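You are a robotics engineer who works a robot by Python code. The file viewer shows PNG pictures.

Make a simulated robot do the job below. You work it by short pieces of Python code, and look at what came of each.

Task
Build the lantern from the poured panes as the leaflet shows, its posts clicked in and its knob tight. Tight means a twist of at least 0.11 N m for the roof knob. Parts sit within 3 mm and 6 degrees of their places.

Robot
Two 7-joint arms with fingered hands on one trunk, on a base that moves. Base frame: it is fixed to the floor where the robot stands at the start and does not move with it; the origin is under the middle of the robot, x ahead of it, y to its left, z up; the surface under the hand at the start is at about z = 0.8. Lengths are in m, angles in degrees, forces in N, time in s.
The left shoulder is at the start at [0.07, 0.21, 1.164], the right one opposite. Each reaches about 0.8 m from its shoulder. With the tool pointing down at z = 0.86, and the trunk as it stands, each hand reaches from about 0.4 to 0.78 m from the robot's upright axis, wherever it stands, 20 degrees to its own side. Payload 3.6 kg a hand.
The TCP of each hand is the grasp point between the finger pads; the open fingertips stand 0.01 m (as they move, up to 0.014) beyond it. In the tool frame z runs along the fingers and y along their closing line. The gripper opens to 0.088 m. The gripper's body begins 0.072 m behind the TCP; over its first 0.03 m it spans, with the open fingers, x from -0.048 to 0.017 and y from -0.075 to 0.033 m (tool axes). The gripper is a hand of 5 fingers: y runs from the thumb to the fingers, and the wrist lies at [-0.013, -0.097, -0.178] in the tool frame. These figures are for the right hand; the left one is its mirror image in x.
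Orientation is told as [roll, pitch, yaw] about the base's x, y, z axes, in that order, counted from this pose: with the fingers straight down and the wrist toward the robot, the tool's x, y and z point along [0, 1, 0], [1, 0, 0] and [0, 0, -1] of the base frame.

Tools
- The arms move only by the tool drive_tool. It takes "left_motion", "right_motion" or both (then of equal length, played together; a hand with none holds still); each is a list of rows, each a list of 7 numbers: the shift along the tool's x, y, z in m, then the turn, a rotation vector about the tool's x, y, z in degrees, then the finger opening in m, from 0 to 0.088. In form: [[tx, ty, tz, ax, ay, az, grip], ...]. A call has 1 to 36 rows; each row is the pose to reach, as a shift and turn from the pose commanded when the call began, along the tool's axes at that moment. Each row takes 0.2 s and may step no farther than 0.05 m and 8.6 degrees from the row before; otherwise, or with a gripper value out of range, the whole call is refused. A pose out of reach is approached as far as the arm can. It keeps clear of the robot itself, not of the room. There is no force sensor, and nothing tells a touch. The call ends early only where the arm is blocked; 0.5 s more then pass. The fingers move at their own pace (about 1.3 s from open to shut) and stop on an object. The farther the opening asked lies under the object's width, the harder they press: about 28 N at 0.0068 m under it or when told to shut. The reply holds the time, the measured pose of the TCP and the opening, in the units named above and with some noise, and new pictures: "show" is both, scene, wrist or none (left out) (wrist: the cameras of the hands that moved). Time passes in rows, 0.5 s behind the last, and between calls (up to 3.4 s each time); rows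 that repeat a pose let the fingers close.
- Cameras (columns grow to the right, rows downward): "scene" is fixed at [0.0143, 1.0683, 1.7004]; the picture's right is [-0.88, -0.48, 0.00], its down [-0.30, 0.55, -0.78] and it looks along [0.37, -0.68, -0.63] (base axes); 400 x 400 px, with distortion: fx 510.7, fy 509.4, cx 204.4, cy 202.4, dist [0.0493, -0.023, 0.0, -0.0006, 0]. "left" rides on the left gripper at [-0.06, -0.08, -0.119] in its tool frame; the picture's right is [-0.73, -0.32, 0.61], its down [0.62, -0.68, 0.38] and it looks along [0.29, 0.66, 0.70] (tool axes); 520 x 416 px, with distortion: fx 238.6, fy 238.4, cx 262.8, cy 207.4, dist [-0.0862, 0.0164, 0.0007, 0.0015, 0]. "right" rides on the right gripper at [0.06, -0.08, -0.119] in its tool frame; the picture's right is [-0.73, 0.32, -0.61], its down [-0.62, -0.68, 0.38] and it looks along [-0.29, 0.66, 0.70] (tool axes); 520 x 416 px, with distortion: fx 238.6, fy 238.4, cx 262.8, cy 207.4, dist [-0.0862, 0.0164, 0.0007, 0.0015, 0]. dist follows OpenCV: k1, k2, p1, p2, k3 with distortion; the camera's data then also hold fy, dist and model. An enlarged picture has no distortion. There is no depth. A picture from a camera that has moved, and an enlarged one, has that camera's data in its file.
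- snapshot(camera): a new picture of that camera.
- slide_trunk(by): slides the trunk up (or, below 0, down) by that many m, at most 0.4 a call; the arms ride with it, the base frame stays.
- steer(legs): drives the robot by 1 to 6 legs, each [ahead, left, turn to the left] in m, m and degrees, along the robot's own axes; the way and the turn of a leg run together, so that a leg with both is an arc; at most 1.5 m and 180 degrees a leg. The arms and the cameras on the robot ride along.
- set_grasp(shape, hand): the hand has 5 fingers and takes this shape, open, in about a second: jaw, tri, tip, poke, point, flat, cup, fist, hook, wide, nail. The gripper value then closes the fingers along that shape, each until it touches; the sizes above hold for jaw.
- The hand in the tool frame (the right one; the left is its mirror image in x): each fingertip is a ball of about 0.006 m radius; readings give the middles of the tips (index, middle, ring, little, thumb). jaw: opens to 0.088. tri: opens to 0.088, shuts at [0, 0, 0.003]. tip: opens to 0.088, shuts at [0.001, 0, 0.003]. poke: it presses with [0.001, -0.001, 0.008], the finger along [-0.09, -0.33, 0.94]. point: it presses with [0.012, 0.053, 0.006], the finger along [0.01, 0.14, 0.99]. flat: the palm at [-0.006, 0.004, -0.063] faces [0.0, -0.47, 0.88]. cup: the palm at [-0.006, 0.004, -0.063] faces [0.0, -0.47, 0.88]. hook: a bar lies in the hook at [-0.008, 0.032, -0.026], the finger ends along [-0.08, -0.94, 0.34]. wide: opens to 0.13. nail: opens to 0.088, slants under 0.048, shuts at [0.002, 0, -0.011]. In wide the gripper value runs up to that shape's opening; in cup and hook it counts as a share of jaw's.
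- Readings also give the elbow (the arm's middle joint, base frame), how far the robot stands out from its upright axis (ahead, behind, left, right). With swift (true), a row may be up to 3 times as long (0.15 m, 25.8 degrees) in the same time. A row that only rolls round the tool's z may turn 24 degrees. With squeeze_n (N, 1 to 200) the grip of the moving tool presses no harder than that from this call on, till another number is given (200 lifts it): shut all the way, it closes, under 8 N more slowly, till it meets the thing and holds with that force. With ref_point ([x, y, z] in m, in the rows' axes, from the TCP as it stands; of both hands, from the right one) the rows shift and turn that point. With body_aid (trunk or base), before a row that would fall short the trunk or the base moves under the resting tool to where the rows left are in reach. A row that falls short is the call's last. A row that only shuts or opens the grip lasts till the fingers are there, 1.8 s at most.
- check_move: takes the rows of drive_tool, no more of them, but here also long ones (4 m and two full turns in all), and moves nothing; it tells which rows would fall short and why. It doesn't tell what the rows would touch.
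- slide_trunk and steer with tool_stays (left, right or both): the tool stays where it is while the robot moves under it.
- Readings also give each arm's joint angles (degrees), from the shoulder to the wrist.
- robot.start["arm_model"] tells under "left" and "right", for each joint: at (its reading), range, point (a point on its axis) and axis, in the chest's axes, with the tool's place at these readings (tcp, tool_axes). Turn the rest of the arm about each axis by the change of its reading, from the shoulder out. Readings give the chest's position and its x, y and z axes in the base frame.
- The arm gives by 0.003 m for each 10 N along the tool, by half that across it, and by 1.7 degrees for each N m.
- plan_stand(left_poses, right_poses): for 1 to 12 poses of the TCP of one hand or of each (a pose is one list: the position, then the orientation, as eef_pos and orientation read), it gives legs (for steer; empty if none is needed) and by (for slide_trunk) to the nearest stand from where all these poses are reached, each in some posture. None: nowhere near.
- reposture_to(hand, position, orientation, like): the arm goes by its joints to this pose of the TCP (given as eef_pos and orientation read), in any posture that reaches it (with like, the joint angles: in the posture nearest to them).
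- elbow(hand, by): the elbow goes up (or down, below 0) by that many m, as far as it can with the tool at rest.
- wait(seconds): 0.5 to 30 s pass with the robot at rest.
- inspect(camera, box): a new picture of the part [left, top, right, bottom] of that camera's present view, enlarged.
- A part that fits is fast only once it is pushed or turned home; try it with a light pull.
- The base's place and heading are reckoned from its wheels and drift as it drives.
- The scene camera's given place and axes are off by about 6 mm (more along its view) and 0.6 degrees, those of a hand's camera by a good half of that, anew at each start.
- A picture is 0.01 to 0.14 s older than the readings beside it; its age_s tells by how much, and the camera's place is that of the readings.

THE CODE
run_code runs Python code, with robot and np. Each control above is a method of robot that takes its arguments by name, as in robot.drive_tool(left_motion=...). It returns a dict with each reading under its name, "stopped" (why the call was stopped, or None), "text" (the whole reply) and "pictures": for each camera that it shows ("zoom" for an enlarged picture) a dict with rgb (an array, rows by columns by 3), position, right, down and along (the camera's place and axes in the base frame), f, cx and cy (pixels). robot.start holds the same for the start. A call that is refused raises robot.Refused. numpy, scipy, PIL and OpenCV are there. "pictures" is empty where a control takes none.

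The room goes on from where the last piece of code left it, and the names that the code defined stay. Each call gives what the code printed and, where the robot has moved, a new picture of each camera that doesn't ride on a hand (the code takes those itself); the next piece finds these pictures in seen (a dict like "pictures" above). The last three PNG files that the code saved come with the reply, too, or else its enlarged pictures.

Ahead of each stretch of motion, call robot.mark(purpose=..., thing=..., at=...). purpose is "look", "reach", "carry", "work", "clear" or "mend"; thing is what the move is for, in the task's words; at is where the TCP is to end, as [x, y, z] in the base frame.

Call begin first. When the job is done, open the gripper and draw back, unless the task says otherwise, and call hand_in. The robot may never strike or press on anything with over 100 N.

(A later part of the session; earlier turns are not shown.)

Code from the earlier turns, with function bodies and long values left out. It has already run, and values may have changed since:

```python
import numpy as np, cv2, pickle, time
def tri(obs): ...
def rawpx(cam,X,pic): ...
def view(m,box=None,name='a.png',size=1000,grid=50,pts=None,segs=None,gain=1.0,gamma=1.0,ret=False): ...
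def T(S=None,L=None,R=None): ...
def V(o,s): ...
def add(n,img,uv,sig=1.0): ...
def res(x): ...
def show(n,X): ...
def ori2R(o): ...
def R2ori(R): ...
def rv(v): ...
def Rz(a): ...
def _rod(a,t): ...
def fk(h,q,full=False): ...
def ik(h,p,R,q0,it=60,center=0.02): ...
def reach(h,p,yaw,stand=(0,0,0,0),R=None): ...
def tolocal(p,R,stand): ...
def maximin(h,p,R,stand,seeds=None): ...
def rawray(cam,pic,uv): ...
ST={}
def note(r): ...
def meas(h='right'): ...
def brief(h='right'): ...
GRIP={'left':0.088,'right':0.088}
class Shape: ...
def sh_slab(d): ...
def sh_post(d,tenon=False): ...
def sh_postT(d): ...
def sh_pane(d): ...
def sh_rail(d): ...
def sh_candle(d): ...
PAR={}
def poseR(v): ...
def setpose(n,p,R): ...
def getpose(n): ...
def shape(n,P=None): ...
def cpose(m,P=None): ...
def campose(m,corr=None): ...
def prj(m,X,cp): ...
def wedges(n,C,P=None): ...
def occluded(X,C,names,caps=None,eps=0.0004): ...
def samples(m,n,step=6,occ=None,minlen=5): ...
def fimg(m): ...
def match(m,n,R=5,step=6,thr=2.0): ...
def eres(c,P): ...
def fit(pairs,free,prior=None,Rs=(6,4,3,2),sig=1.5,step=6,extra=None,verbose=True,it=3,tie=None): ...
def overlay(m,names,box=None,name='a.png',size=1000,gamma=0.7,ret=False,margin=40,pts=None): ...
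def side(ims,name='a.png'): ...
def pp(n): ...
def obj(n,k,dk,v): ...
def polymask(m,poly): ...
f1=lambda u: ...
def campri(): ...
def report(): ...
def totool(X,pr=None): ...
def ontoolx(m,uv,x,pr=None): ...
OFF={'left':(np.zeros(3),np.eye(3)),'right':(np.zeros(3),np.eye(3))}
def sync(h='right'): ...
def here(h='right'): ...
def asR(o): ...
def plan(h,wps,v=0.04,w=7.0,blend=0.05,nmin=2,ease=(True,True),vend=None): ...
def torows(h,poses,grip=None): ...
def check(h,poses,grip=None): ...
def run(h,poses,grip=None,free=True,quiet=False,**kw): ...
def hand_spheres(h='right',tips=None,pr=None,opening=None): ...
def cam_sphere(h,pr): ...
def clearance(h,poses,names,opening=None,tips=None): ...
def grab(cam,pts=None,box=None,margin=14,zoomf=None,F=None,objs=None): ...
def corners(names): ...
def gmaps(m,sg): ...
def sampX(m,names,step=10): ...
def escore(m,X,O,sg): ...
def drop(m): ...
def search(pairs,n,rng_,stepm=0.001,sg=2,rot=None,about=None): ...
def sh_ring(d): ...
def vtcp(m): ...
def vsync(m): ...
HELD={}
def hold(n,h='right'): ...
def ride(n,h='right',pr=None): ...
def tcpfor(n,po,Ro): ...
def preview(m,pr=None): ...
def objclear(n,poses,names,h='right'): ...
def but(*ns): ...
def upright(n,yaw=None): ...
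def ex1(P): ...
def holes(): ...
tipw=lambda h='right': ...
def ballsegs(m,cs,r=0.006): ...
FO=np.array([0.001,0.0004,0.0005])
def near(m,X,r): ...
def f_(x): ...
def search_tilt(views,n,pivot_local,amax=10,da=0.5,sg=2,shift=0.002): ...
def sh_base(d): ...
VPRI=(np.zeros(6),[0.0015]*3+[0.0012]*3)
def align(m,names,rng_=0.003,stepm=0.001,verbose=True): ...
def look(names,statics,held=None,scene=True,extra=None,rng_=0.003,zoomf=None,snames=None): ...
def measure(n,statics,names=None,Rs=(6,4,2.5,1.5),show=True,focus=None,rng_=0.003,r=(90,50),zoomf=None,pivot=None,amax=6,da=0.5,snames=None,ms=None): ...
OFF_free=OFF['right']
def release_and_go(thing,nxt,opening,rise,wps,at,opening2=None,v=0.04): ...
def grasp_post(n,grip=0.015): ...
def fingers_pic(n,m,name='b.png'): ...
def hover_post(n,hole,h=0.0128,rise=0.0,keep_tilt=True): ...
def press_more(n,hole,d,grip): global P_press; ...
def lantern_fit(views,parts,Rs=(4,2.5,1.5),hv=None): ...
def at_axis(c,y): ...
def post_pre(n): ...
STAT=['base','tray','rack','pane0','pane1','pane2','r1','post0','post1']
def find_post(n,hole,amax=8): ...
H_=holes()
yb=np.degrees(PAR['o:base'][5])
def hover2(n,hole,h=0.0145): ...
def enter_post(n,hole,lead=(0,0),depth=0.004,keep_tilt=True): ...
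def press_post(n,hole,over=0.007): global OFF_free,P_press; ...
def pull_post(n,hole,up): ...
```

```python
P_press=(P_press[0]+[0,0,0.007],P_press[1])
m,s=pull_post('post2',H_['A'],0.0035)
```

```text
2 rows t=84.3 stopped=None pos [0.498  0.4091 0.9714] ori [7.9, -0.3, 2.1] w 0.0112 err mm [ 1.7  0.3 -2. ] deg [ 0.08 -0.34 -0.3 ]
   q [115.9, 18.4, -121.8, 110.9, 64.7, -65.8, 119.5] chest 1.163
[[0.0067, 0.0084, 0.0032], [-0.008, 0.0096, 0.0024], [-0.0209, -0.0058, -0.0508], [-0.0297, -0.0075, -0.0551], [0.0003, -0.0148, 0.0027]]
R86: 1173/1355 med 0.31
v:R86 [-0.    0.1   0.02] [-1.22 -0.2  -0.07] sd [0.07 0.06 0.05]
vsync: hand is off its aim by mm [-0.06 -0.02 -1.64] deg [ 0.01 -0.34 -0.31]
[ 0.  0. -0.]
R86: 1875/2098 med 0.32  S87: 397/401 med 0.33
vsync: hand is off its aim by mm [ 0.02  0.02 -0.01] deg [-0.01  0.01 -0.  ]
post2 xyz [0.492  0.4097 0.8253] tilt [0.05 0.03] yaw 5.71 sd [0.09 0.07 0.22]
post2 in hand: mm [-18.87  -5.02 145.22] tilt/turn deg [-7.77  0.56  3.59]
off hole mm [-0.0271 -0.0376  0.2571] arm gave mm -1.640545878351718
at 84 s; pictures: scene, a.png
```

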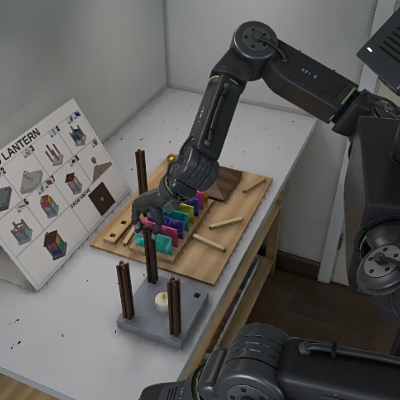

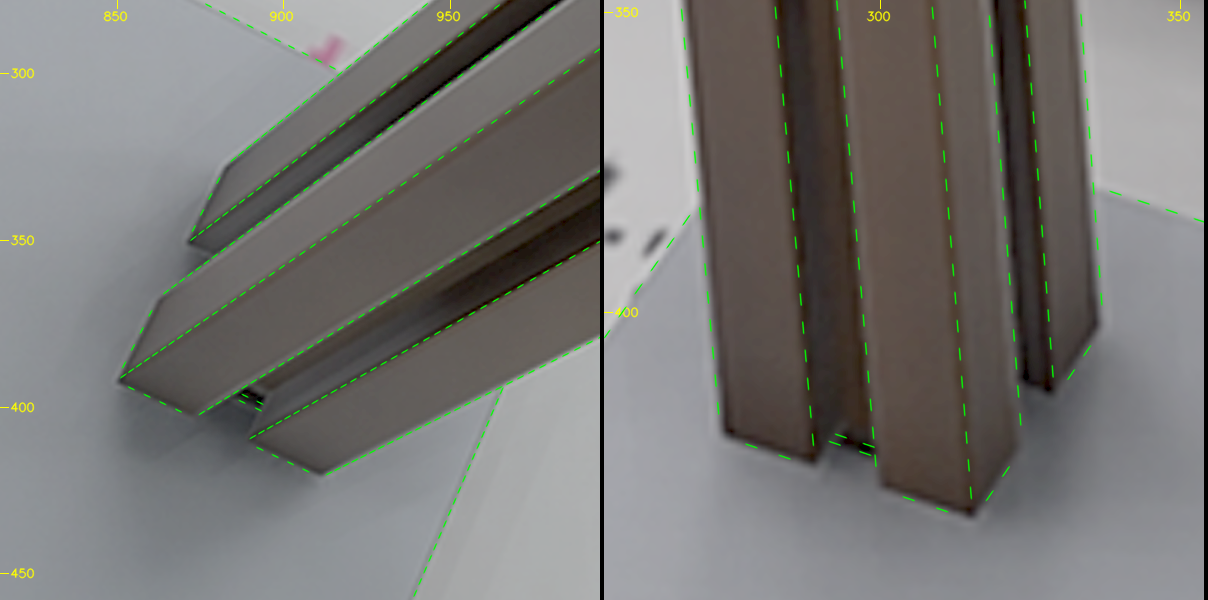

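```python
Rin=HELD['post2'][1].copy()
def post_pre(n):
    p,Rp=getpose(n); Rg=Rz(np.degrees(PAR['o:'+n][5])+1.5)@Rin.T; c=np.r_[p[:2],p[2]+PAR['d:post'][4]-0.0145]
    return c-Rg@np.array([0.0008,-0.001,0.003]),Rg
g,Rg=post_pre('post3'); pre=g+[0,0,0.028]; print(R2ori(Rg))
release_and_go('post','post',0.04,0.03,[((here()[0]+pre)/2+[0,0,0.035],None,0.1),(pre+[0,0,0.012],Rg,0.012),(pre,Rg)],g)
m,_=look(['post3','pane3','pane7'],but('candle'),scene=False)
overlay(m,['post3','prack'],size=500)
```

```text
[ 7.7803 -0.3167  3.0968]
post3 16.7mm@row11/s16, post2 17.9mm@row0/s16, post0 100.6mm@row0/s29, pane5 114.7mm@row11/s16, pane6 116.1mm@row11/s16
12 rows t=90.4 stopped=None pos [0.687  0.1617 0.9947] ori [7.9, -0.5, 2.8] w 0.0400 err mm [1.1 0.4 1.2] deg [ 0.13 -0.18 -0.3 ]
   q [112.3, 55.2, -121.3, 91.0, 73.6, -48.8, 62.7] chest 1.165
R88: 1912/2070 med 0.35
v:R88 [-0.05  0.03  0.1 ] [-1.46 -0.69 -0.28] sd [0.07 0.04 0.07]
vsync: hand is off its aim by mm [-0.45  0.5  -0.06] deg [-0.06 -0.18 -0.28]
at 90 s; pictures: scene, a.png
```

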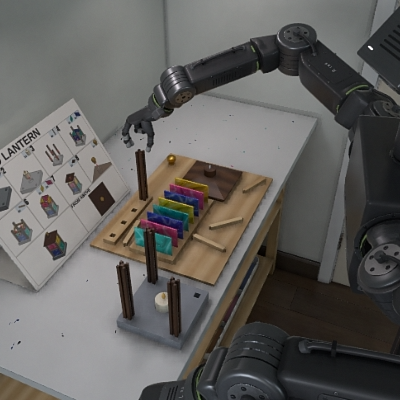

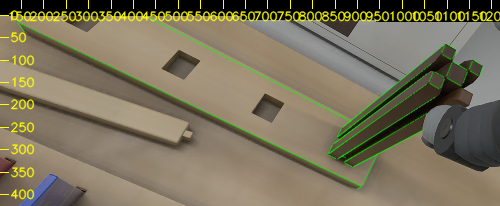

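```python
def grasp_post(n,grip):
    g,Rg=post_pre(n); robot.mark(purpose='reach',thing='post',at=[float(v) for v in g])
    ps=plan('right',[(g+[0,0,0.012],Rg,0.008),(g,Rg)],v=0.015)
    run('right',ps+[ps[-1]],[GRIP['right']]*len(ps)+[grip],free=False); print(ST['right_fingertips'])
    m,s=look([n,'pane3','pane7'],but('candle',n),extra=tipw()[[0,1,4]],snames=[n])
    PAR['o:'+n][2]=0.8222; print(search_tilt([m,s],n,[0,0,0],3,0.25,sg=1,shift=0.001))
    fit([(m,n),(s,n)],{'o:'+n:range(6)},Rs=(5,3,2)); print(pp(n)); hold(n); fingers_pic(n,m,'a.png')
grasp_post('post3',0.0115)
p0,Rh=here(); pt,Rt=tcpfor('post3',H_['B']+[0,0,0.021],Rz(yb))
ps=plan('right',[(p0+[0,0,0.1],Rh,0.05),(pt+[0.04,-0.06,0.075],Rt,0.06),(pt,Rt)],v=0.04)
print(len(ps),check('right',ps)[:30]); print(clearance('right',ps,but('post3'))); print(objclear('post3',ps[2:],but()))
```

```text
7 rows t=93.4 stopped=None pos [0.6876 0.162  0.9664] ori [7.9, -0.3, 3.4] w 0.0119 err mm [1.7 0.7 0.9] deg [0.12 0.02 0.3 ]
   q [108.8, 55.0, -121.5, 90.4, 70.9, -45.8, 64.1] chest 1.165
[[0.0077, 0.0121, 0.0029], [-0.0069, 0.0122, 0.003], [-0.0215, -0.006, -0.0521], [-0.0298, -0.0065, -0.0575], [0.0003, -0.0132, 0.0017]]
R89: 1632/1830 med 0.35
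v:R89 [-0.05 -0.04  0.1 ] [-1.74 -0.65 -0.72] sd [0.08 0.05 0.06]
vsync: hand is off its aim by mm [0.39 0.11 0.1 ] deg [-0.03 -0.19  0.21]
(array([ 0.001,  0.   , -0.001]), np.float64(-0.5), np.float64(0.0))
R89: 396/404 med 0.18  S90: 311/313 med 0.18
post3 xyz [0.6852 0.1628 0.8214] tilt [-0.18  0.24] yaw 3.00
post3 in hand: mm [-17.95  -2.29 143.05] tilt/turn deg [-7.91  0.74 -0.36]
17 every row is in reach
right fi
post2 72.1mm@row16/s35, post1 87.7mm@row16/s29, pane5 103.0mm@row0/s16, pane6 104.5mm@row0/s16, pane4 109.9mm@row0/s16
base 11.8mm@row14, pane3 34.0mm@row4, pane2 34.0mm@row5, pane1 34.3mm@row6, pane4 34.4mm@row3
at 93 s; pictures: scene, a.png
```

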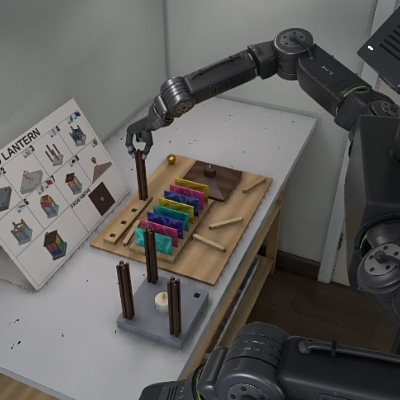

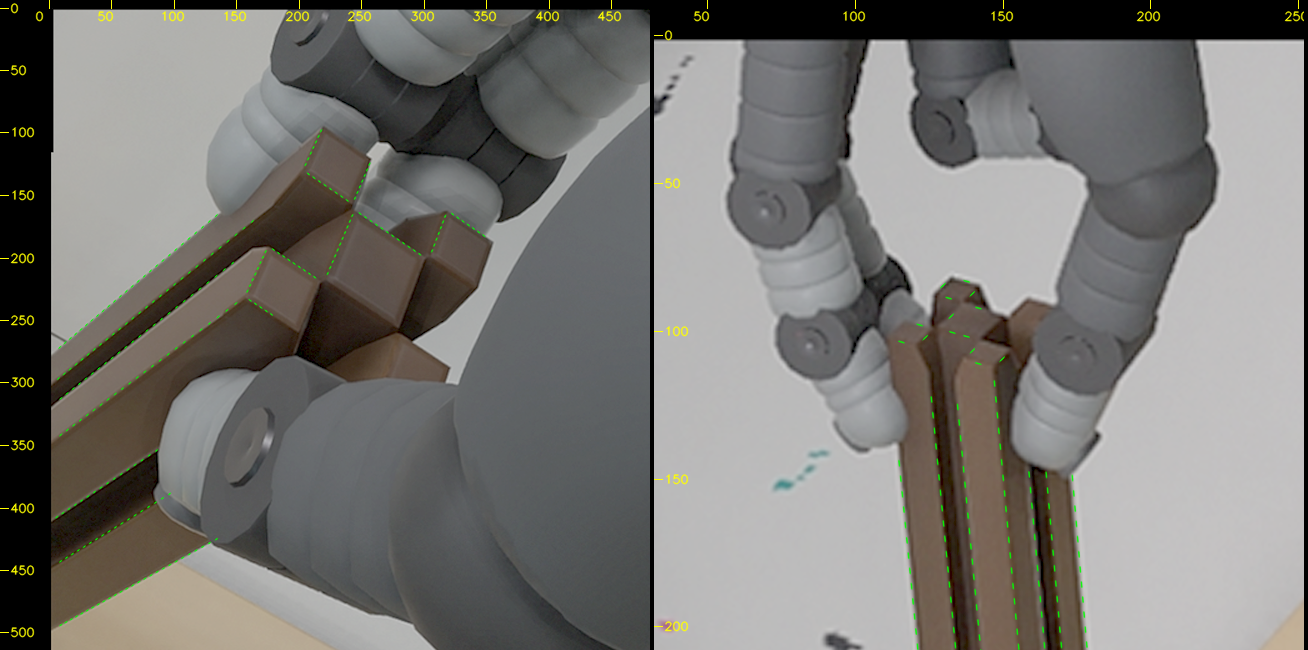

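```python
robot.mark(purpose='carry',thing='post',at=[float(v) for v in pt-[0,0,0.021]])
run('right',ps,free=False); print(ST['right_fingertips']); ride('post3')
STAT=['base','tray','rack','pane0','pane1','pane2','r1','post0','post1','post2']
m,s=find_post('post3',H_['B'],6)
```

```text
17 rows t=98.2 stopped=None pos [0.3837 0.3963 0.9914] ori [8.0, -0.3, 5.8] w 0.0103 err mm [ 0.6 -0.3  1.2] deg [ 0.05  0.47 -0.39]
   q [125.3, 13.6, -120.0, 130.7, 67.4, -70.1, 136.6] chest 1.165
[[0.0069, 0.0099, 0.0027], [-0.0079, 0.0103, 0.003], [-0.0212, -0.0052, -0.0514], [-0.0312, -0.0062, -0.0553], [-0.0005, -0.0129, 0.0038]]
R93: 1559/1699 med 0.27
v:R93 [0.06 0.11 0.13] [-1.02 -0.96 -0.36] sd [0.03 0.04 0.06]
vsync: hand is off its aim by mm [-0.2  -0.75 -0.16] deg [ 0.06  0.57 -0.19]
search (array([-0.002, -0.001, -0.002]), np.float64(2.5), np.float64(2.5))
[ 0.  0. -0.]
R93: 2398/2544 med 0.29  S94: 438/454 med 0.28
vsync: hand is off its aim by mm [-0.01 -0.   -0.01] deg [ 0.01 -0.01 -0.  ]
post3 xyz [0.3726 0.4037 0.8447] tilt [2.55 2.45] yaw 7.54 sd [0.07 0.06 0.14]
post3 in hand: mm [-11.46  -9.92 145.11] tilt/turn deg [-5.21  2.44  1.37]
off hole mm [-9.9026  5.2959 19.6803]
at 98 s; pictures: scene, a.png
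```

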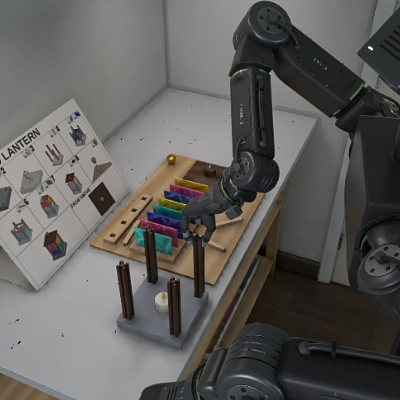

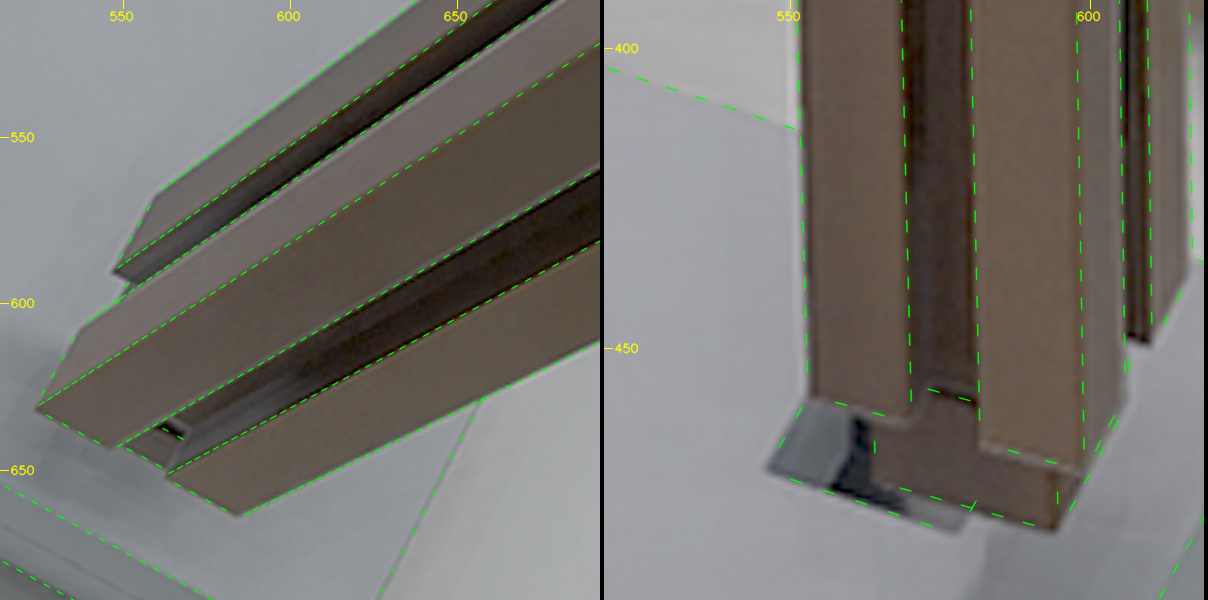

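```python
m,s=hover2('post3',H_['B'],h=0.014)
```

```text
5 rows t=99.4 stopped=None pos [0.3861 0.3984 0.9856] ori [5.4, -2.4, 4.4] w 0.0097 err mm [-0.4  1.5  0.8] deg [ 0.16 -0.01  0.01]
   q [126.0, 9.9, -121.0, 129.1, 68.5, -72.0, 138.0] chest 1.163
R95: 1648/1797 med 0.28
v:R95 [0.2  0.09 0.07] [-0.57 -0.02 -0.63] sd [0.03 0.04 0.05]
vsync: hand is off its aim by mm [-0.25  0.41  0.45] deg [0.27 0.06 0.12]
search (array([0., 0., 0.]), np.float64(0.0), np.float64(1.5))
R95: 2521/2681 med 0.29  S96: 421/430 med 0.27
vsync: hand is off its aim by mm [-0.01 -0.01  0.  ] deg [ 0. -0.  0.]
post3 xyz [0.3788 0.3993 0.8391] tilt [0.23 1.47] yaw 5.19 sd [0.07 0.06 0.15]
post3 in hand: mm [-11.43 -13.32 145.37] tilt/turn deg [-5.16  3.81  0.49]
off hole mm [-3.7999  0.8861 14.07  ]
at 99 s; pictures: scene, a.png
```

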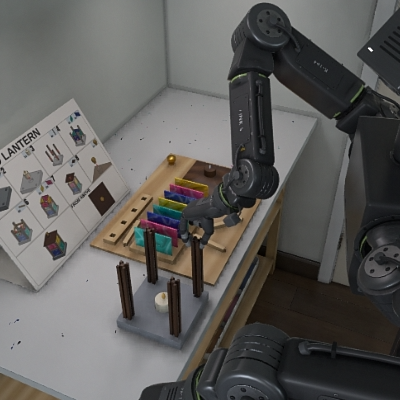

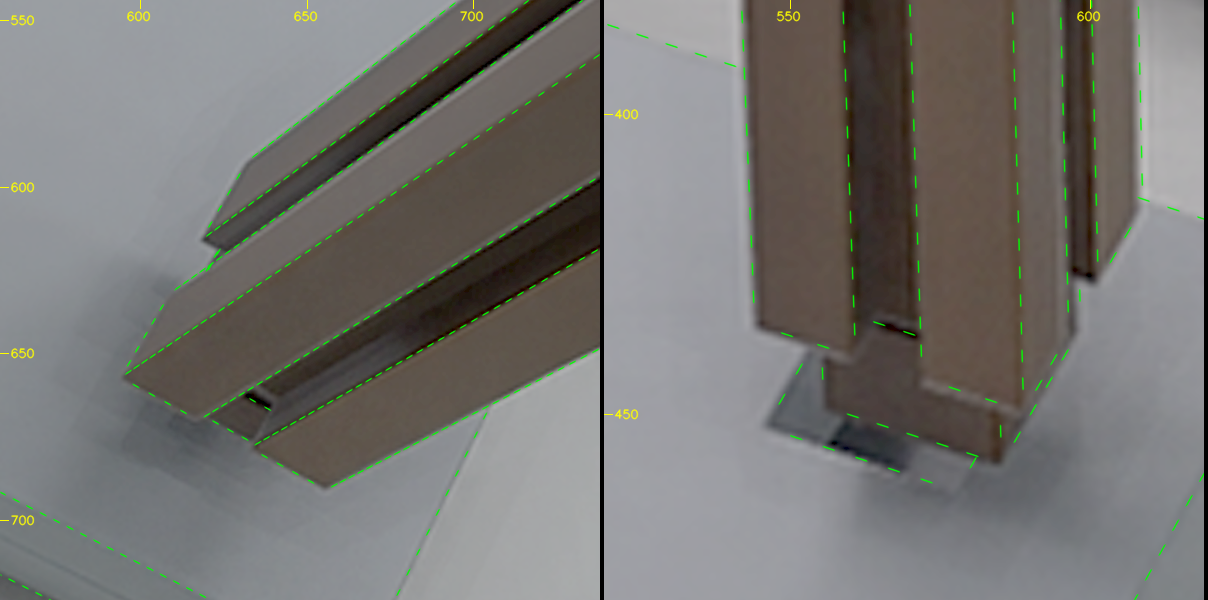

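```python
m,s=hover_post('post3',H_['B']+[0.0008,0,0],h=0.0133)
```

```text
2 rows t=100.2 stopped=None pos [0.3921 0.3976 0.9851] ori [5.6, -2.8, 4.9] w 0.0097 err mm [1.2 1.1 0.6] deg [ 0.1  -0.45 -0.3 ]
   q [125.8, 10.4, -121.7, 129.1, 67.3, -71.7, 137.5] chest 1.163
R97: 1688/1837 med 0.27
v:R97 [0.1  0.17 0.11] [-1.56 -0.54 -0.72] sd [0.03 0.03 0.05]
vsync: hand is off its aim by mm [ 0.06 -0.42 -0.68] deg [ 0.01 -0.38 -0.28]
search (array([0., 0., 0.]), np.float64(0.0), np.float64(0.0))
R97: 2570/2748 med 0.28  S98: 424/430 med 0.23
vsync: hand is off its aim by mm [-0.   -0.01  0.01] deg [0. 0. 0.]
post3 xyz [0.3841 0.3985 0.8377] tilt [0.42 1.19] yaw 5.62 sd [0.07 0.06 0.14]
post3 in hand: mm [-10.97 -13.58 145.29] tilt/turn deg [-4.98  3.9   0.49]
off hole mm [ 0.7315  0.0767 12.6948]
at 100 s; pictures: scene, a.png
```

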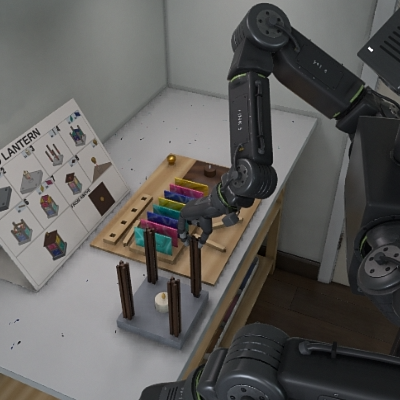

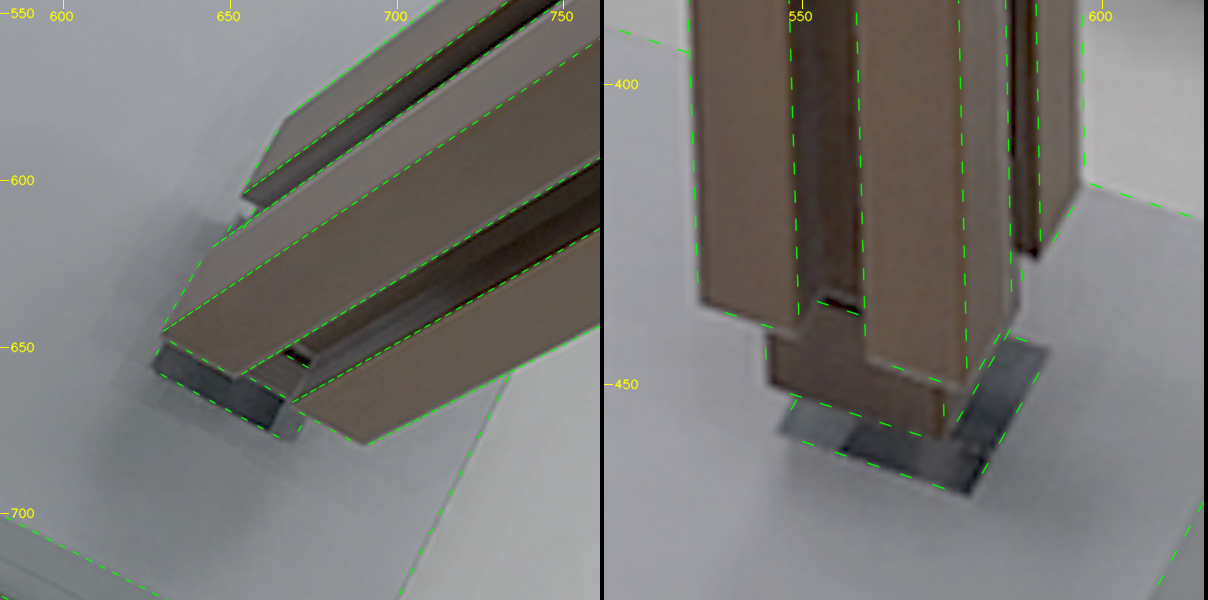

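```python
m,s=enter_post('post3',H_['B'])
```

```text
5 rows t=101.5 stopped=None pos [0.3898 0.3965 0.9762] ori [5.4, -2.8, 5.5] w 0.0097 err mm [0.4 0.5 1. ] deg [-0.12 -0.08  0.3 ]
   q [124.6, 10.0, -122.4, 129.3, 65.6, -71.7, 138.4] chest 1.163
[[0.0075, 0.0102, 0.0032], [-0.0084, 0.0114, 0.0034], [-0.0208, -0.0063, -0.0478], [-0.0305, -0.0073, -0.053], [-0.0005, -0.0129, 0.0038]]
R99: 1704/1842 med 0.28
v:R99 [ 0.02  0.07 -0.03] [-0.57 -0.08  0.49] sd [0.03 0.03 0.05]
vsync: hand is off its aim by mm [ 0.24 -0.15  0.01] deg [-0.08  0.02  0.24]
search (array([0., 0., 0.]), np.float64(0.0), np.float64(0.0))
[0. 0. 0.]
R99: 2579/2752 med 0.29  S100: 411/416 med 0.27
vsync: hand is off its aim by mm [ 0.   -0.01 -0.  ] deg [ 0. -0.  0.]
post3 xyz [0.3826 0.398  0.8288] tilt [0.34 1.3 ] yaw 6.17 sd [0.07 0.06 0.15]
post3 in hand: mm [-11.   -13.64 145.5 ] tilt/turn deg [-4.96  3.99  0.53]
off hole mm [ 0.0985 -0.4024  3.8128]
at 101 s; pictures: scene, a.png
```

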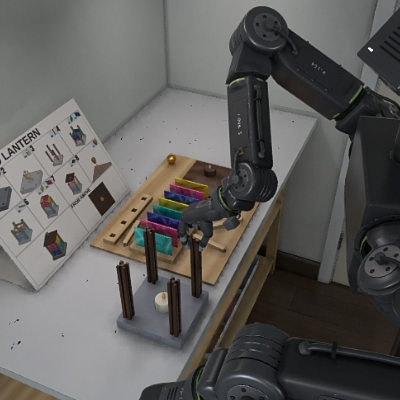

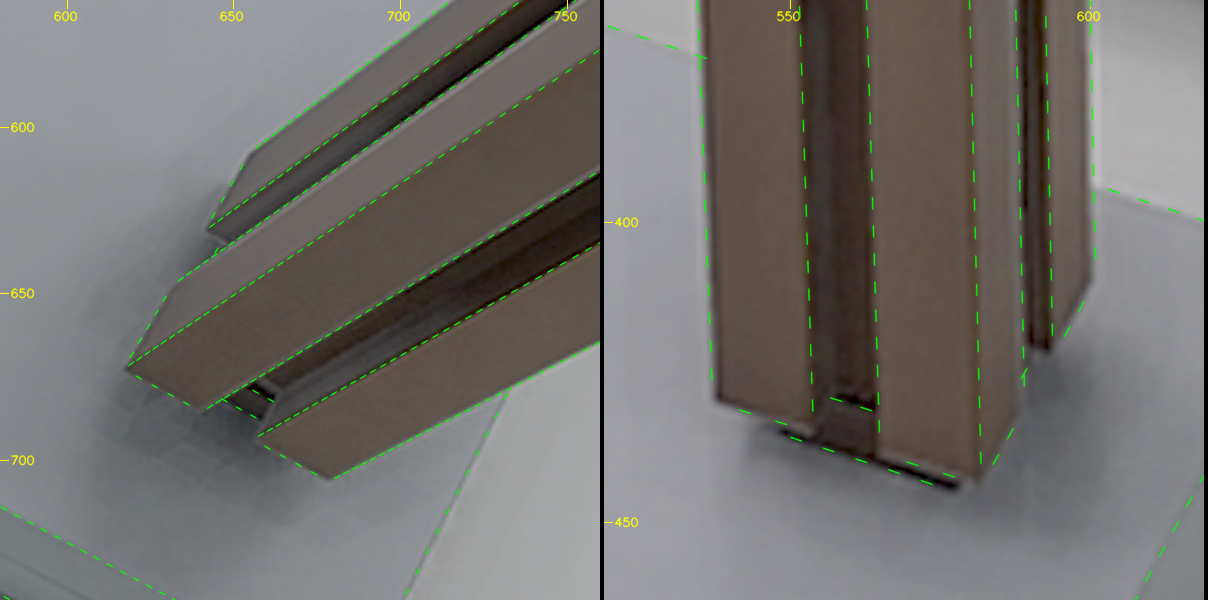

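```python
gv=press_post('post3',H_['B'])
```

```text
5 rows t=103.0 stopped=None pos [0.3865 0.3965 0.9671] ori [4.9, -4.0, 4.9] w 0.0101 err mm [ 0.3 -0.6  2.1] deg [-0.08 -0.05 -0.29]
   q [123.3, 7.7, -122.9, 129.2, 64.2, -73.6, 141.1] chest 1.163
[[0.0078, 0.0109, 0.0035], [-0.0078, 0.0097, 0.0034], [-0.0208, -0.0063, -0.0478], [-0.0305, -0.0073, -0.053], [-0.0005, -0.0129, 0.0038]]
R101: 1697/1886 med 0.28
v:R101 [0.01 0.1  0.02] [-1.06  0.13 -1.45] sd [0.03 0.04 0.06]
vsync: hand is off its aim by mm [0.02 0.27 0.88] deg [-0.11  0.04 -0.26]
R101: 2591/2851 med 0.28  S102: 401/409 med 0.31
vsync: hand is off its aim by mm [-0.01 -0.   -0.01] deg [ 0.   -0.01  0.  ]
post3 xyz [0.3825 0.3988 0.8264] tilt [0.02 0.32] yaw 5.84 sd [0.07 0.06 0.14]
post3 in hand: mm [-10.13 -12.99 138.54] tilt/turn deg [-4.79  4.27  0.73]
off hole mm [-0.0401  0.3109  1.4479] arm gave mm 0.8772303070017085
at 103 s; pictures: scene, a.png
```

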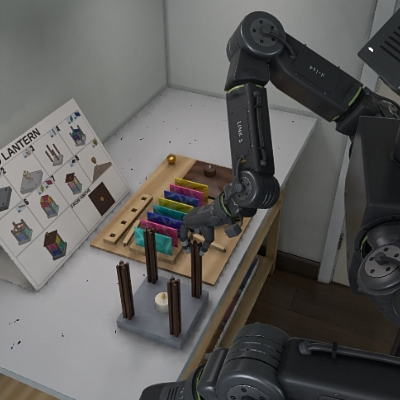

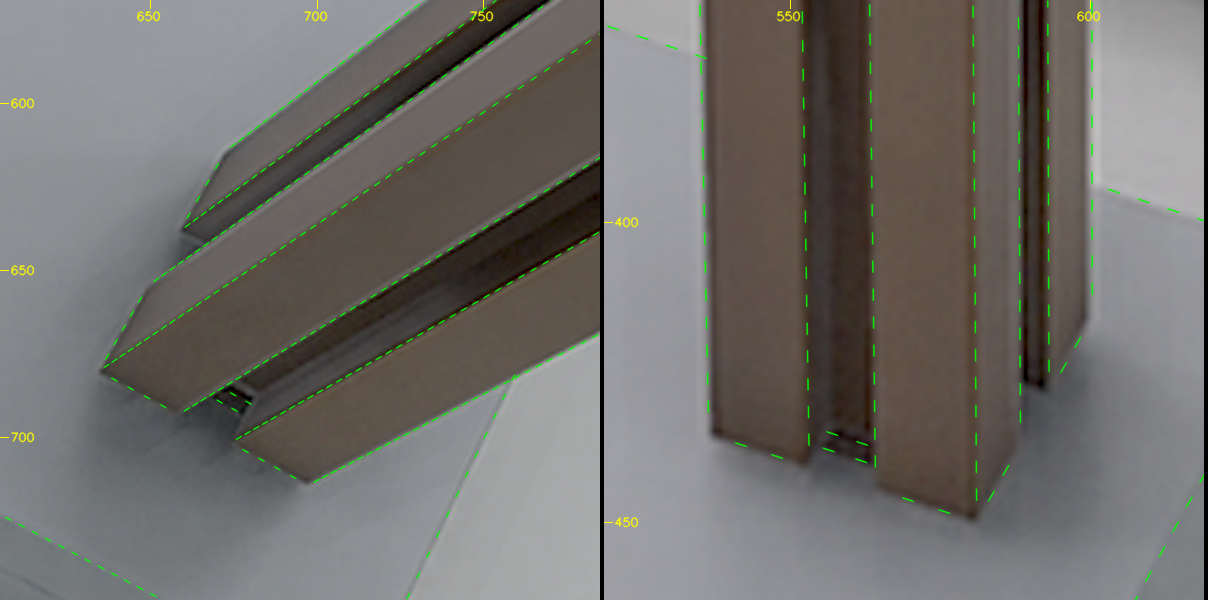

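```python
gv=press_more('post3',H_['B'],0.005,0.0082)
```

```text
3 rows t=104.0 stopped=None pos [0.3872 0.3969 0.9642] ori [5.0, -4.1, 4.9] w 0.0107 err mm [ 1.  -0.2  4.2] deg [ 0.03 -0.14 -0.28]
   q [122.8, 7.6, -123.2, 129.1, 63.5, -73.6, 141.4] chest 1.165
[[0.0071, 0.0097, 0.0029], [-0.0074, 0.0092, 0.0031], [-0.021, -0.0061, -0.052], [-0.0309, -0.0058, -0.0569], [-0.0003, -0.0121, 0.0021]]
R103: 1681/1901 med 0.29
v:R103 [-0.01  0.06 -0.02] [-1.21 -1.31  0.29] sd [0.03 0.04 0.06]
vsync: hand is off its aim by mm [-0.17 -0.26  3.47] deg [-0.09 -0.05 -0.23]
R103: 2587/2870 med 0.28  S104: 391/402 med 0.30
vsync: hand is off its aim by mm [-0.   -0.   -0.01] deg [ 0.   -0.01 -0.  ]
post3 xyz [0.3825 0.3984 0.8256] tilt [0.04 0.25] yaw 5.28 sd [0.07 0.06 0.14]
post3 in hand: mm [ -9.85 -12.9  136.98] tilt/turn deg [-4.82  4.27  0.15]
off hole mm [-0.0467 -0.0247  0.6075] arm gave mm 3.466440693196793
at 104 s; pictures: scene, a.png, b.png
```

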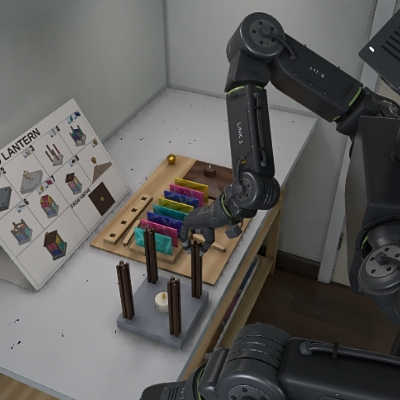

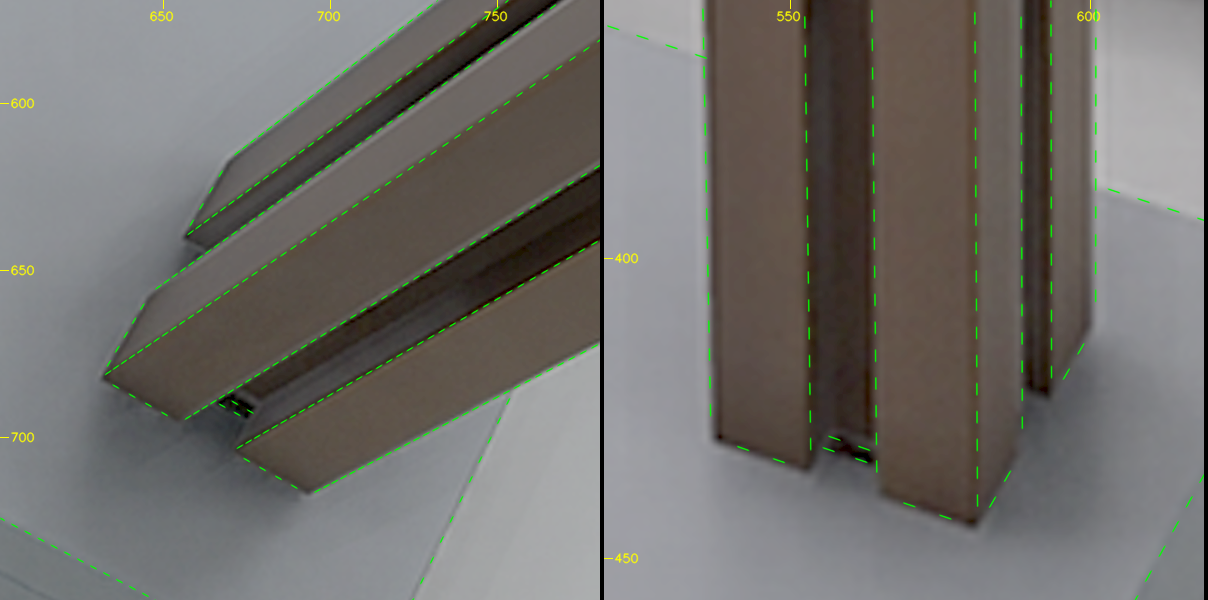

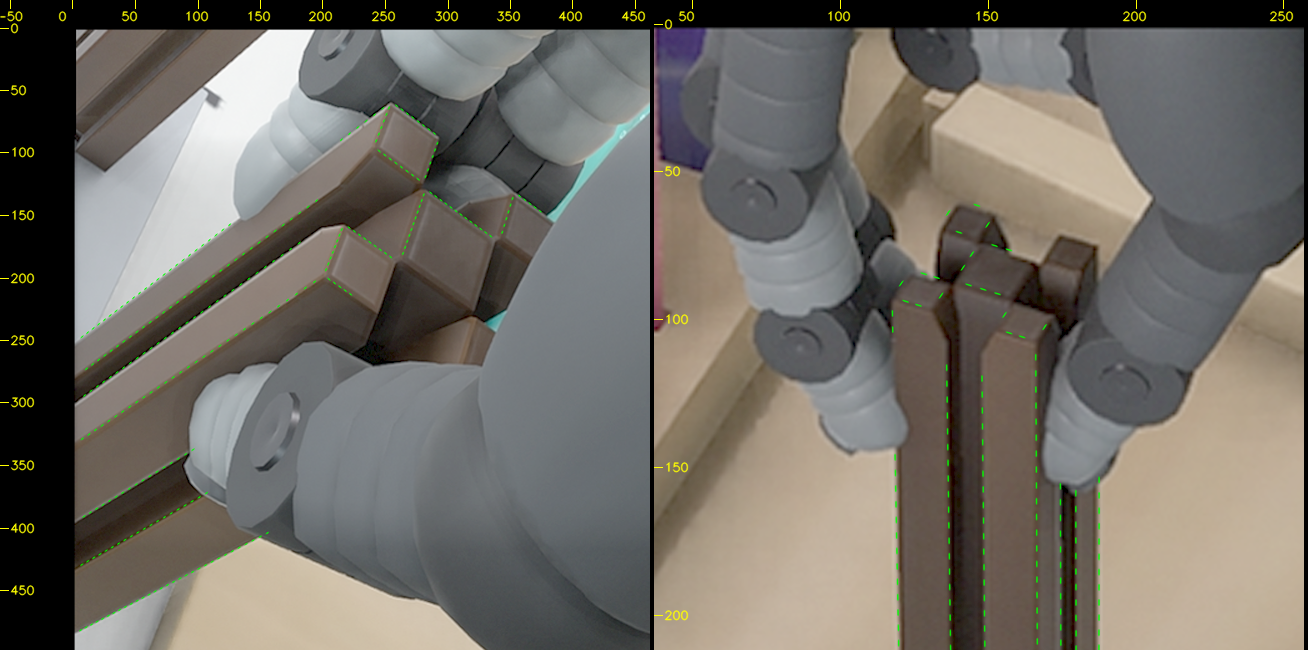

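```python
m,s=pull_post('post3',H_['B'],0.010)
lantern_fit([m,s],['post0','post1','post2','post3'],Rs=(3,1.5))
```

```text
2 rows t=105.0 stopped=None pos [0.3885 0.3975 0.9682] ori [4.9, -4.0, 4.9] w 0.0083 err mm [ 2.3  0.4 -1.8] deg [-0.08 -0.05 -0.29]
   q [123.4, 8.0, -122.6, 129.4, 64.4, -73.9, 140.8] chest 1.163
[[0.0071, 0.0097, 0.0029], [-0.0074, 0.0092, 0.0031], [-0.021, -0.0042, -0.0552], [-0.0309, -0.005, -0.059], [-0.0003, -0.0121, 0.0021]]
R107: 1688/1898 med 0.29
v:R107 [ 0.21 -0.12  0.06] [-1.7  -2.18 -1.09] sd [0.04 0.04 0.08]
vsync: hand is off its aim by mm [-0.43 -0.61 -2.91] deg [-0.02 -0.28 -0.26]
[0.     0.     0.0005]
R107: 2523/2825 med 0.33  S108: 383/393 med 0.27
vsync: hand is off its aim by mm [ 0.02  0.01 -0.  ] deg [ 0.  0. -0.]
post3 xyz [0.3831 0.3979 0.8244] tilt [0.17 0.67] yaw 5.48 sd [0.1  0.07 0.2 ]
post3 in hand: mm [-10.69 -13.01 141.81] tilt/turn deg [-4.69  4.91  0.34]
off hole mm [ 0.5507 -0.5943 -0.6381] arm gave mm -2.909540361413776
R107: 2217/2377 med 0.25  S108: 1658/1809 med 0.32
base xyz [0.4323 0.4587 0.825 ] tilt [0. 0.] yaw 6.00
   post0 on base mm [54.7 55.1  0.4] tilt [-0.15  0.46] yaw 0.52
   post1 on base mm [-55.3  55.2   1.2] tilt [-0.16  0.47] yaw -3.88
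   post2 on base mm [ 54.6 -54.9   0.8] tilt [-0.14  0.44] yaw 0.02
   post3 on base mm [-55.4 -54.9   1.5] tilt [-0.07  0.46] yaw -0.74
at 105 s; pictures: scene, a.png
```

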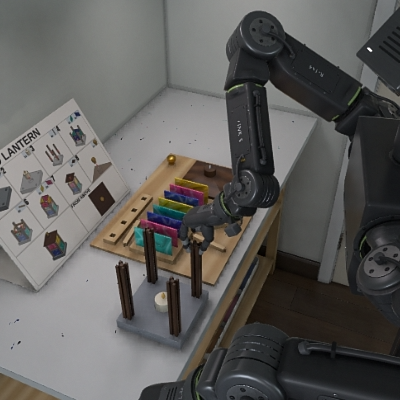

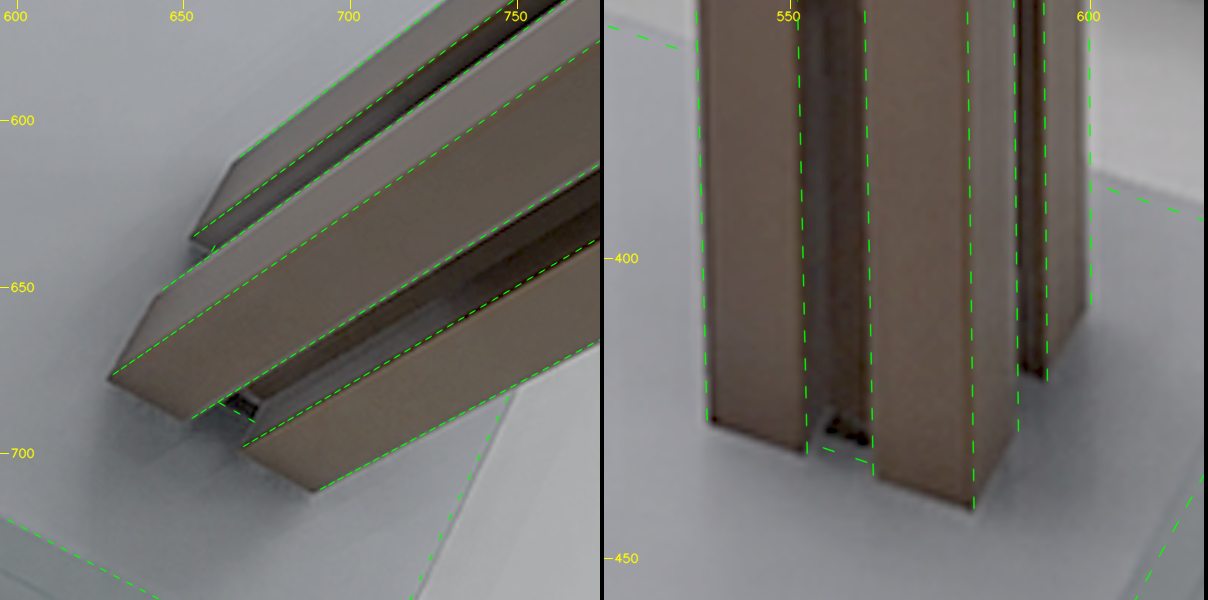

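```python
PAR['d:pane'][2]=0.068
def pane_grasp_pose(n,off=0.009,depth=0.010):
    p,R=getpose(n); Rg=asR(np.degrees(PAR['o:'+n][5])+90); return p-[0,0,depth]+Rg[:,0]*off-Rg@(FO*[0,1,1]),Rg
g,Rg=pane_grasp_pose('pane0'); pre=g+[0,0,0.028]
pn,Rh=P_press[0]+[0,0,0.0065],P_press[1]
robot.mark(purpose='clear',thing='post',at=[float(x) for x in pn+[0,0,0.035]])
rise=[(pn+[0,0,d],Rh) for d in (0.004,0.014,0.027,0.035)]
run('right',[(pn,Rh),(pn,Rh)]+rise,[GRIP['right']]+[0.036]*5,free=False)
p0=here()[0]
ps=plan('right',[(p0+[0.06,-0.075,0.012],None,0.05),(pre+[0,0,0.06],Rg,0.05),(pre,Rg)])
print(len(ps),check('right',ps+[(g,Rg)])[:30]); print(clearance('right',ps,but(),0.03)); print(clearance('right',[(g,Rg)],but(),0.013))
```

```text
6 rows t=107.7 stopped=None pos [0.3869 0.397  1.0022] ori [4.9, -4.1, 4.9] w 0.0353 err mm [ 0.7 -0.1  0.7] deg [-0.07 -0.15 -0.29]
   q [127.9, 10.4, -119.2, 129.4, 70.2, -73.7, 136.1] chest 1.163
19 every row is in reach
right fi
pane1 10.7mm@row18/s16, post3 12.8mm@row0/s16, pane0 17.6mm@row18/s42, pane2 36.7mm@row18/s16, post2 45.1mm@row14/s34
pane0 3.1mm@row0/s12, pane1 9.9mm@row0/s12, rack 36.3mm@row0/s16, pane2 40.6mm@row0/s10, tray 50.4mm@row0/s16
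at 108 s; pictures: scene
```

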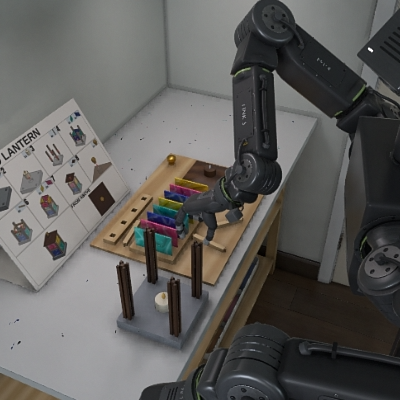

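```python
robot.mark(purpose='reach',thing='teal pane',at=[float(x) for x in g])
run('right',ps,0.014,free=False); print(ST['right_fingertips'])
POSTS=['post0','post1','post2','post3']
FIX=['tray','rack','prack','r1','r2','r3','r4']+[f'pane{i}' for i in range(8)]
m=grab('right',corners(['pane0','pane1','pane2','base']+POSTS[2:])); s=grab('scene',corners(['base','pane0']+POSTS))
align(m,FIX); lantern_fit([m,s],POSTS,Rs=(5,3,1.5)); vsync(m); H_=holes(); yb=np.degrees(PAR['o:base'][5])
overlay(m,but(),size=1000,pts=prj(m,tipw(),cpose(m)))
```

```text
19 rows t=111.9 stopped=None pos [0.5409 0.3197 0.8968] ori [0.0, 0.1, 95.6] w 0.0135 err mm [0.9 1.1 0.4] deg [-0.1  -0.01 -0.02]
   q [92.5, 43.3, -110.1, 90.5, 119.0, -42.0, -46.4] chest 1.167
[[0.0075, 0.0127, 0.0032], [-0.0078, 0.0124, 0.0032], [-0.021, -0.0057, -0.0461], [-0.0313, -0.0066, -0.0518], [0.0004, -0.013, 0.0036]]
R109: 1286/1547 med 0.28
v:R109 [0.09 0.09 0.07] [-0.04 -0.88  0.79] sd [0.04 0.01 0.03]
R109: 3772/4560 med 0.36  S110: 1504/1852 med 0.34
base xyz [0.4316 0.4588 0.825 ] tilt [0. 0.] yaw 5.99
   post0 on base mm [55.2 54.4  0. ] tilt [-0.01  0.01] yaw -0.92
   post1 on base mm [-55.6  55.2   0.1] tilt [0.46 1.21] yaw -2.53
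   post2 on base mm [ 55.  -55.1   0.5] tilt [-0.   -0.02] yaw 0.02
   post3 on base mm [-55.1 -54.9   0.3] tilt [0.11 0.05] yaw 0.10
vsync: hand is off its aim by mm [2.37 1.33 0.21] deg [-0.01 -0.15 -0.02]
at 112 s; pictures: scene, a.png
```

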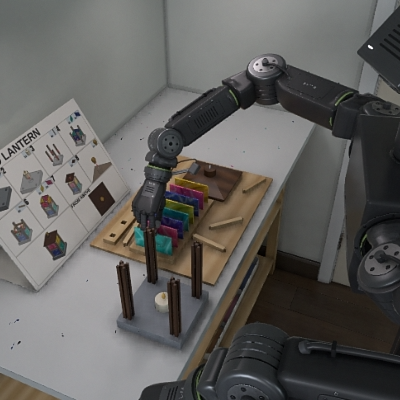

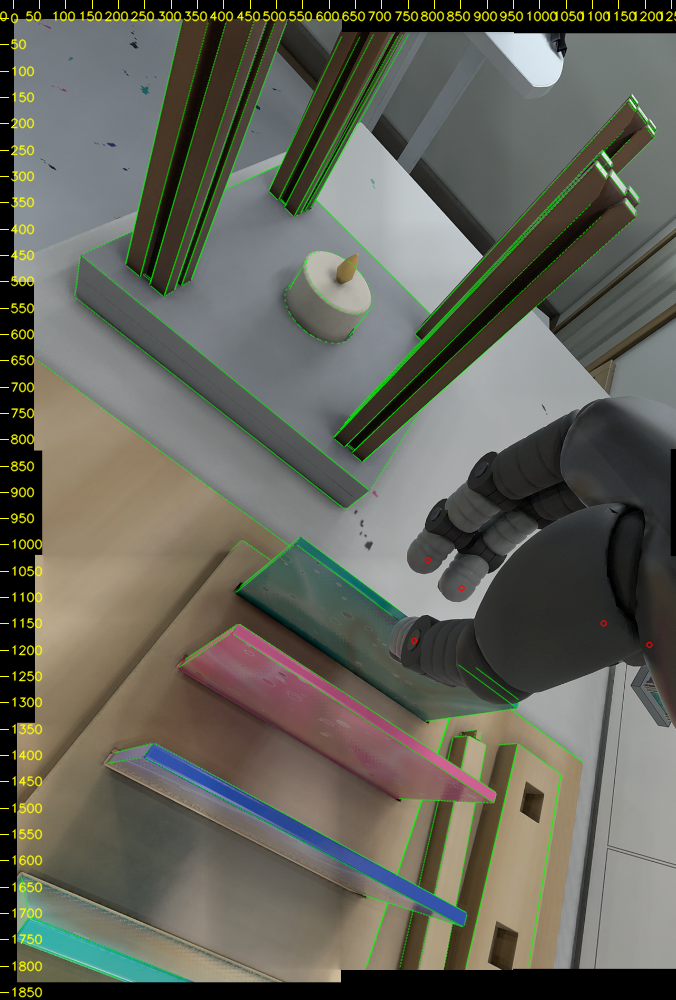

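```python
LOCAL={'post0':([0.055,0.055,0.0003],0),'post1':([-0.055,0.055,0.0003],-4.3),'post2':([0.055,-0.055,0.0003],0),'post3':([-0.055,-0.055,0.0003],0)}
PAR['d:tw']=np.radians([0,-4.3,0,0.])
def tie(P):
    b=P['o:base']; Rb=Rz(np.degrees(b[5]))
    for i,n in enumerate(POSTS): P['o:'+n]=np.r_[b[:3]+Rb@np.array(LOCAL[n][0]),0,0,b[5]+P['d:tw'][i]]
def refit_lantern(views,extra_free=None,Rs=(3,1.5),tw=False):
    fr={'o:base':[0,1,5]}; pr={}; pairs=[(m,n) for m in views for n in ['base']+POSTS]
    if tw: fr['d:tw']=range(4)
    for m in views:
        if m['cam']!='scene': k='v:'+m['id']; fr[k]=range(6); pr[k]=VPRI; pairs+=[(m,n) for n in FIX]
    fit(pairs,fr,pr,Rs=Rs,it=2,tie=tie); print(pp('base'),np.degrees(PAR['d:tw']))
    PAR['o:candle'][:2]=PAR['o:base'][:2]
refit_lantern([m,s],tw=True); vsync(m); H_=holes(); yb=np.degrees(PAR['o:base'][5])
def grasp_pane(n,thing,off=0.009,sq=15):
    g,Rg=pane_grasp_pose(n,off); robot.mark(purpose='reach',thing=thing,at=[float(v) for v in g])
    ps=plan('right',[(g+[0,0,0.014],Rg,0.008),(g,Rg)],v=0.015)
    run('right',ps+[ps[-1]],[GRIP['right']]*len(ps)+[0.0],free=False,squeeze_n=sq); print(ST['right_fingertips'])
    FIX.remove(n)
    m,s=look([n,'rack'],FIX+['base']+POSTS,extra=tipw()[[0,1,4]],snames=[n])
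    print(search_tilt([m,s],n,[0,0,-0.062],4,0.5,sg=1,shift=0.001))
    fit([(m,n),(s,n)],{'o:'+n:range(6)},Rs=(6,4,2)); print(pp(n)); hold(n)
    side([overlay(m,[n],size=650,ret=True,margin=100),overlay(s,[n],size=650,ret=True,margin=60)]); drop(m); drop(s)
grasp_pane('pane0','teal pane')
```

```text
R109: 4181/4558 med 0.31  S110: 1705/1844 med 0.32
base xyz [0.4317 0.4587 0.825 ] tilt [0. 0.] yaw 5.96 [ 0.2643 -3.8386  0.2297  0.407 ]
vsync: hand is off its aim by mm [ 0.06  0.07 -0.14] deg [-0.01 -0.   -0.01]
7 rows t=114.5 stopped=None pos [0.5393 0.3176 0.869 ] ori [0.0, 0.1, 95.6] w 0.0000 err mm [-0.7 -1.   0.6] deg [-0.1  -0.01 -0.02]
   q [89.7, 42.6, -111.3, 89.6, 118.6, -39.0, -48.2] chest 1.167
[[0.0066, 0.0061, 0.0028], [-0.0086, 0.0061, 0.0036], [-0.0214, -0.0063, -0.0489], [-0.03, -0.0075, -0.0539], [0.0003, -0.0053, 0.0015]]
R111: 333/354 med 0.30
v:R111 [0.13 0.02 0.07] [-0.08  0.86 -0.54] sd [0.07 0.11 0.22]
vsync: hand is off its aim by mm [-0.64  0.57 -0.34] deg [ 0.05 -0.2  -0.03]
(array([0.   , 0.   , 0.001]), np.float64(-0.5), np.float64(0.0))
R111: 138/147 med 0.30  S112: 64/73 med 0.20
pane0 xyz [0.5491 0.3209 0.8781] tilt [-0.73  0.32] yaw 5.03
pane0 in hand: mm [ -9.86   0.72 -10.07] tilt/turn deg [ -0.11   1.04 -90.56]
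at 114 s; pictures: scene, a.png
```

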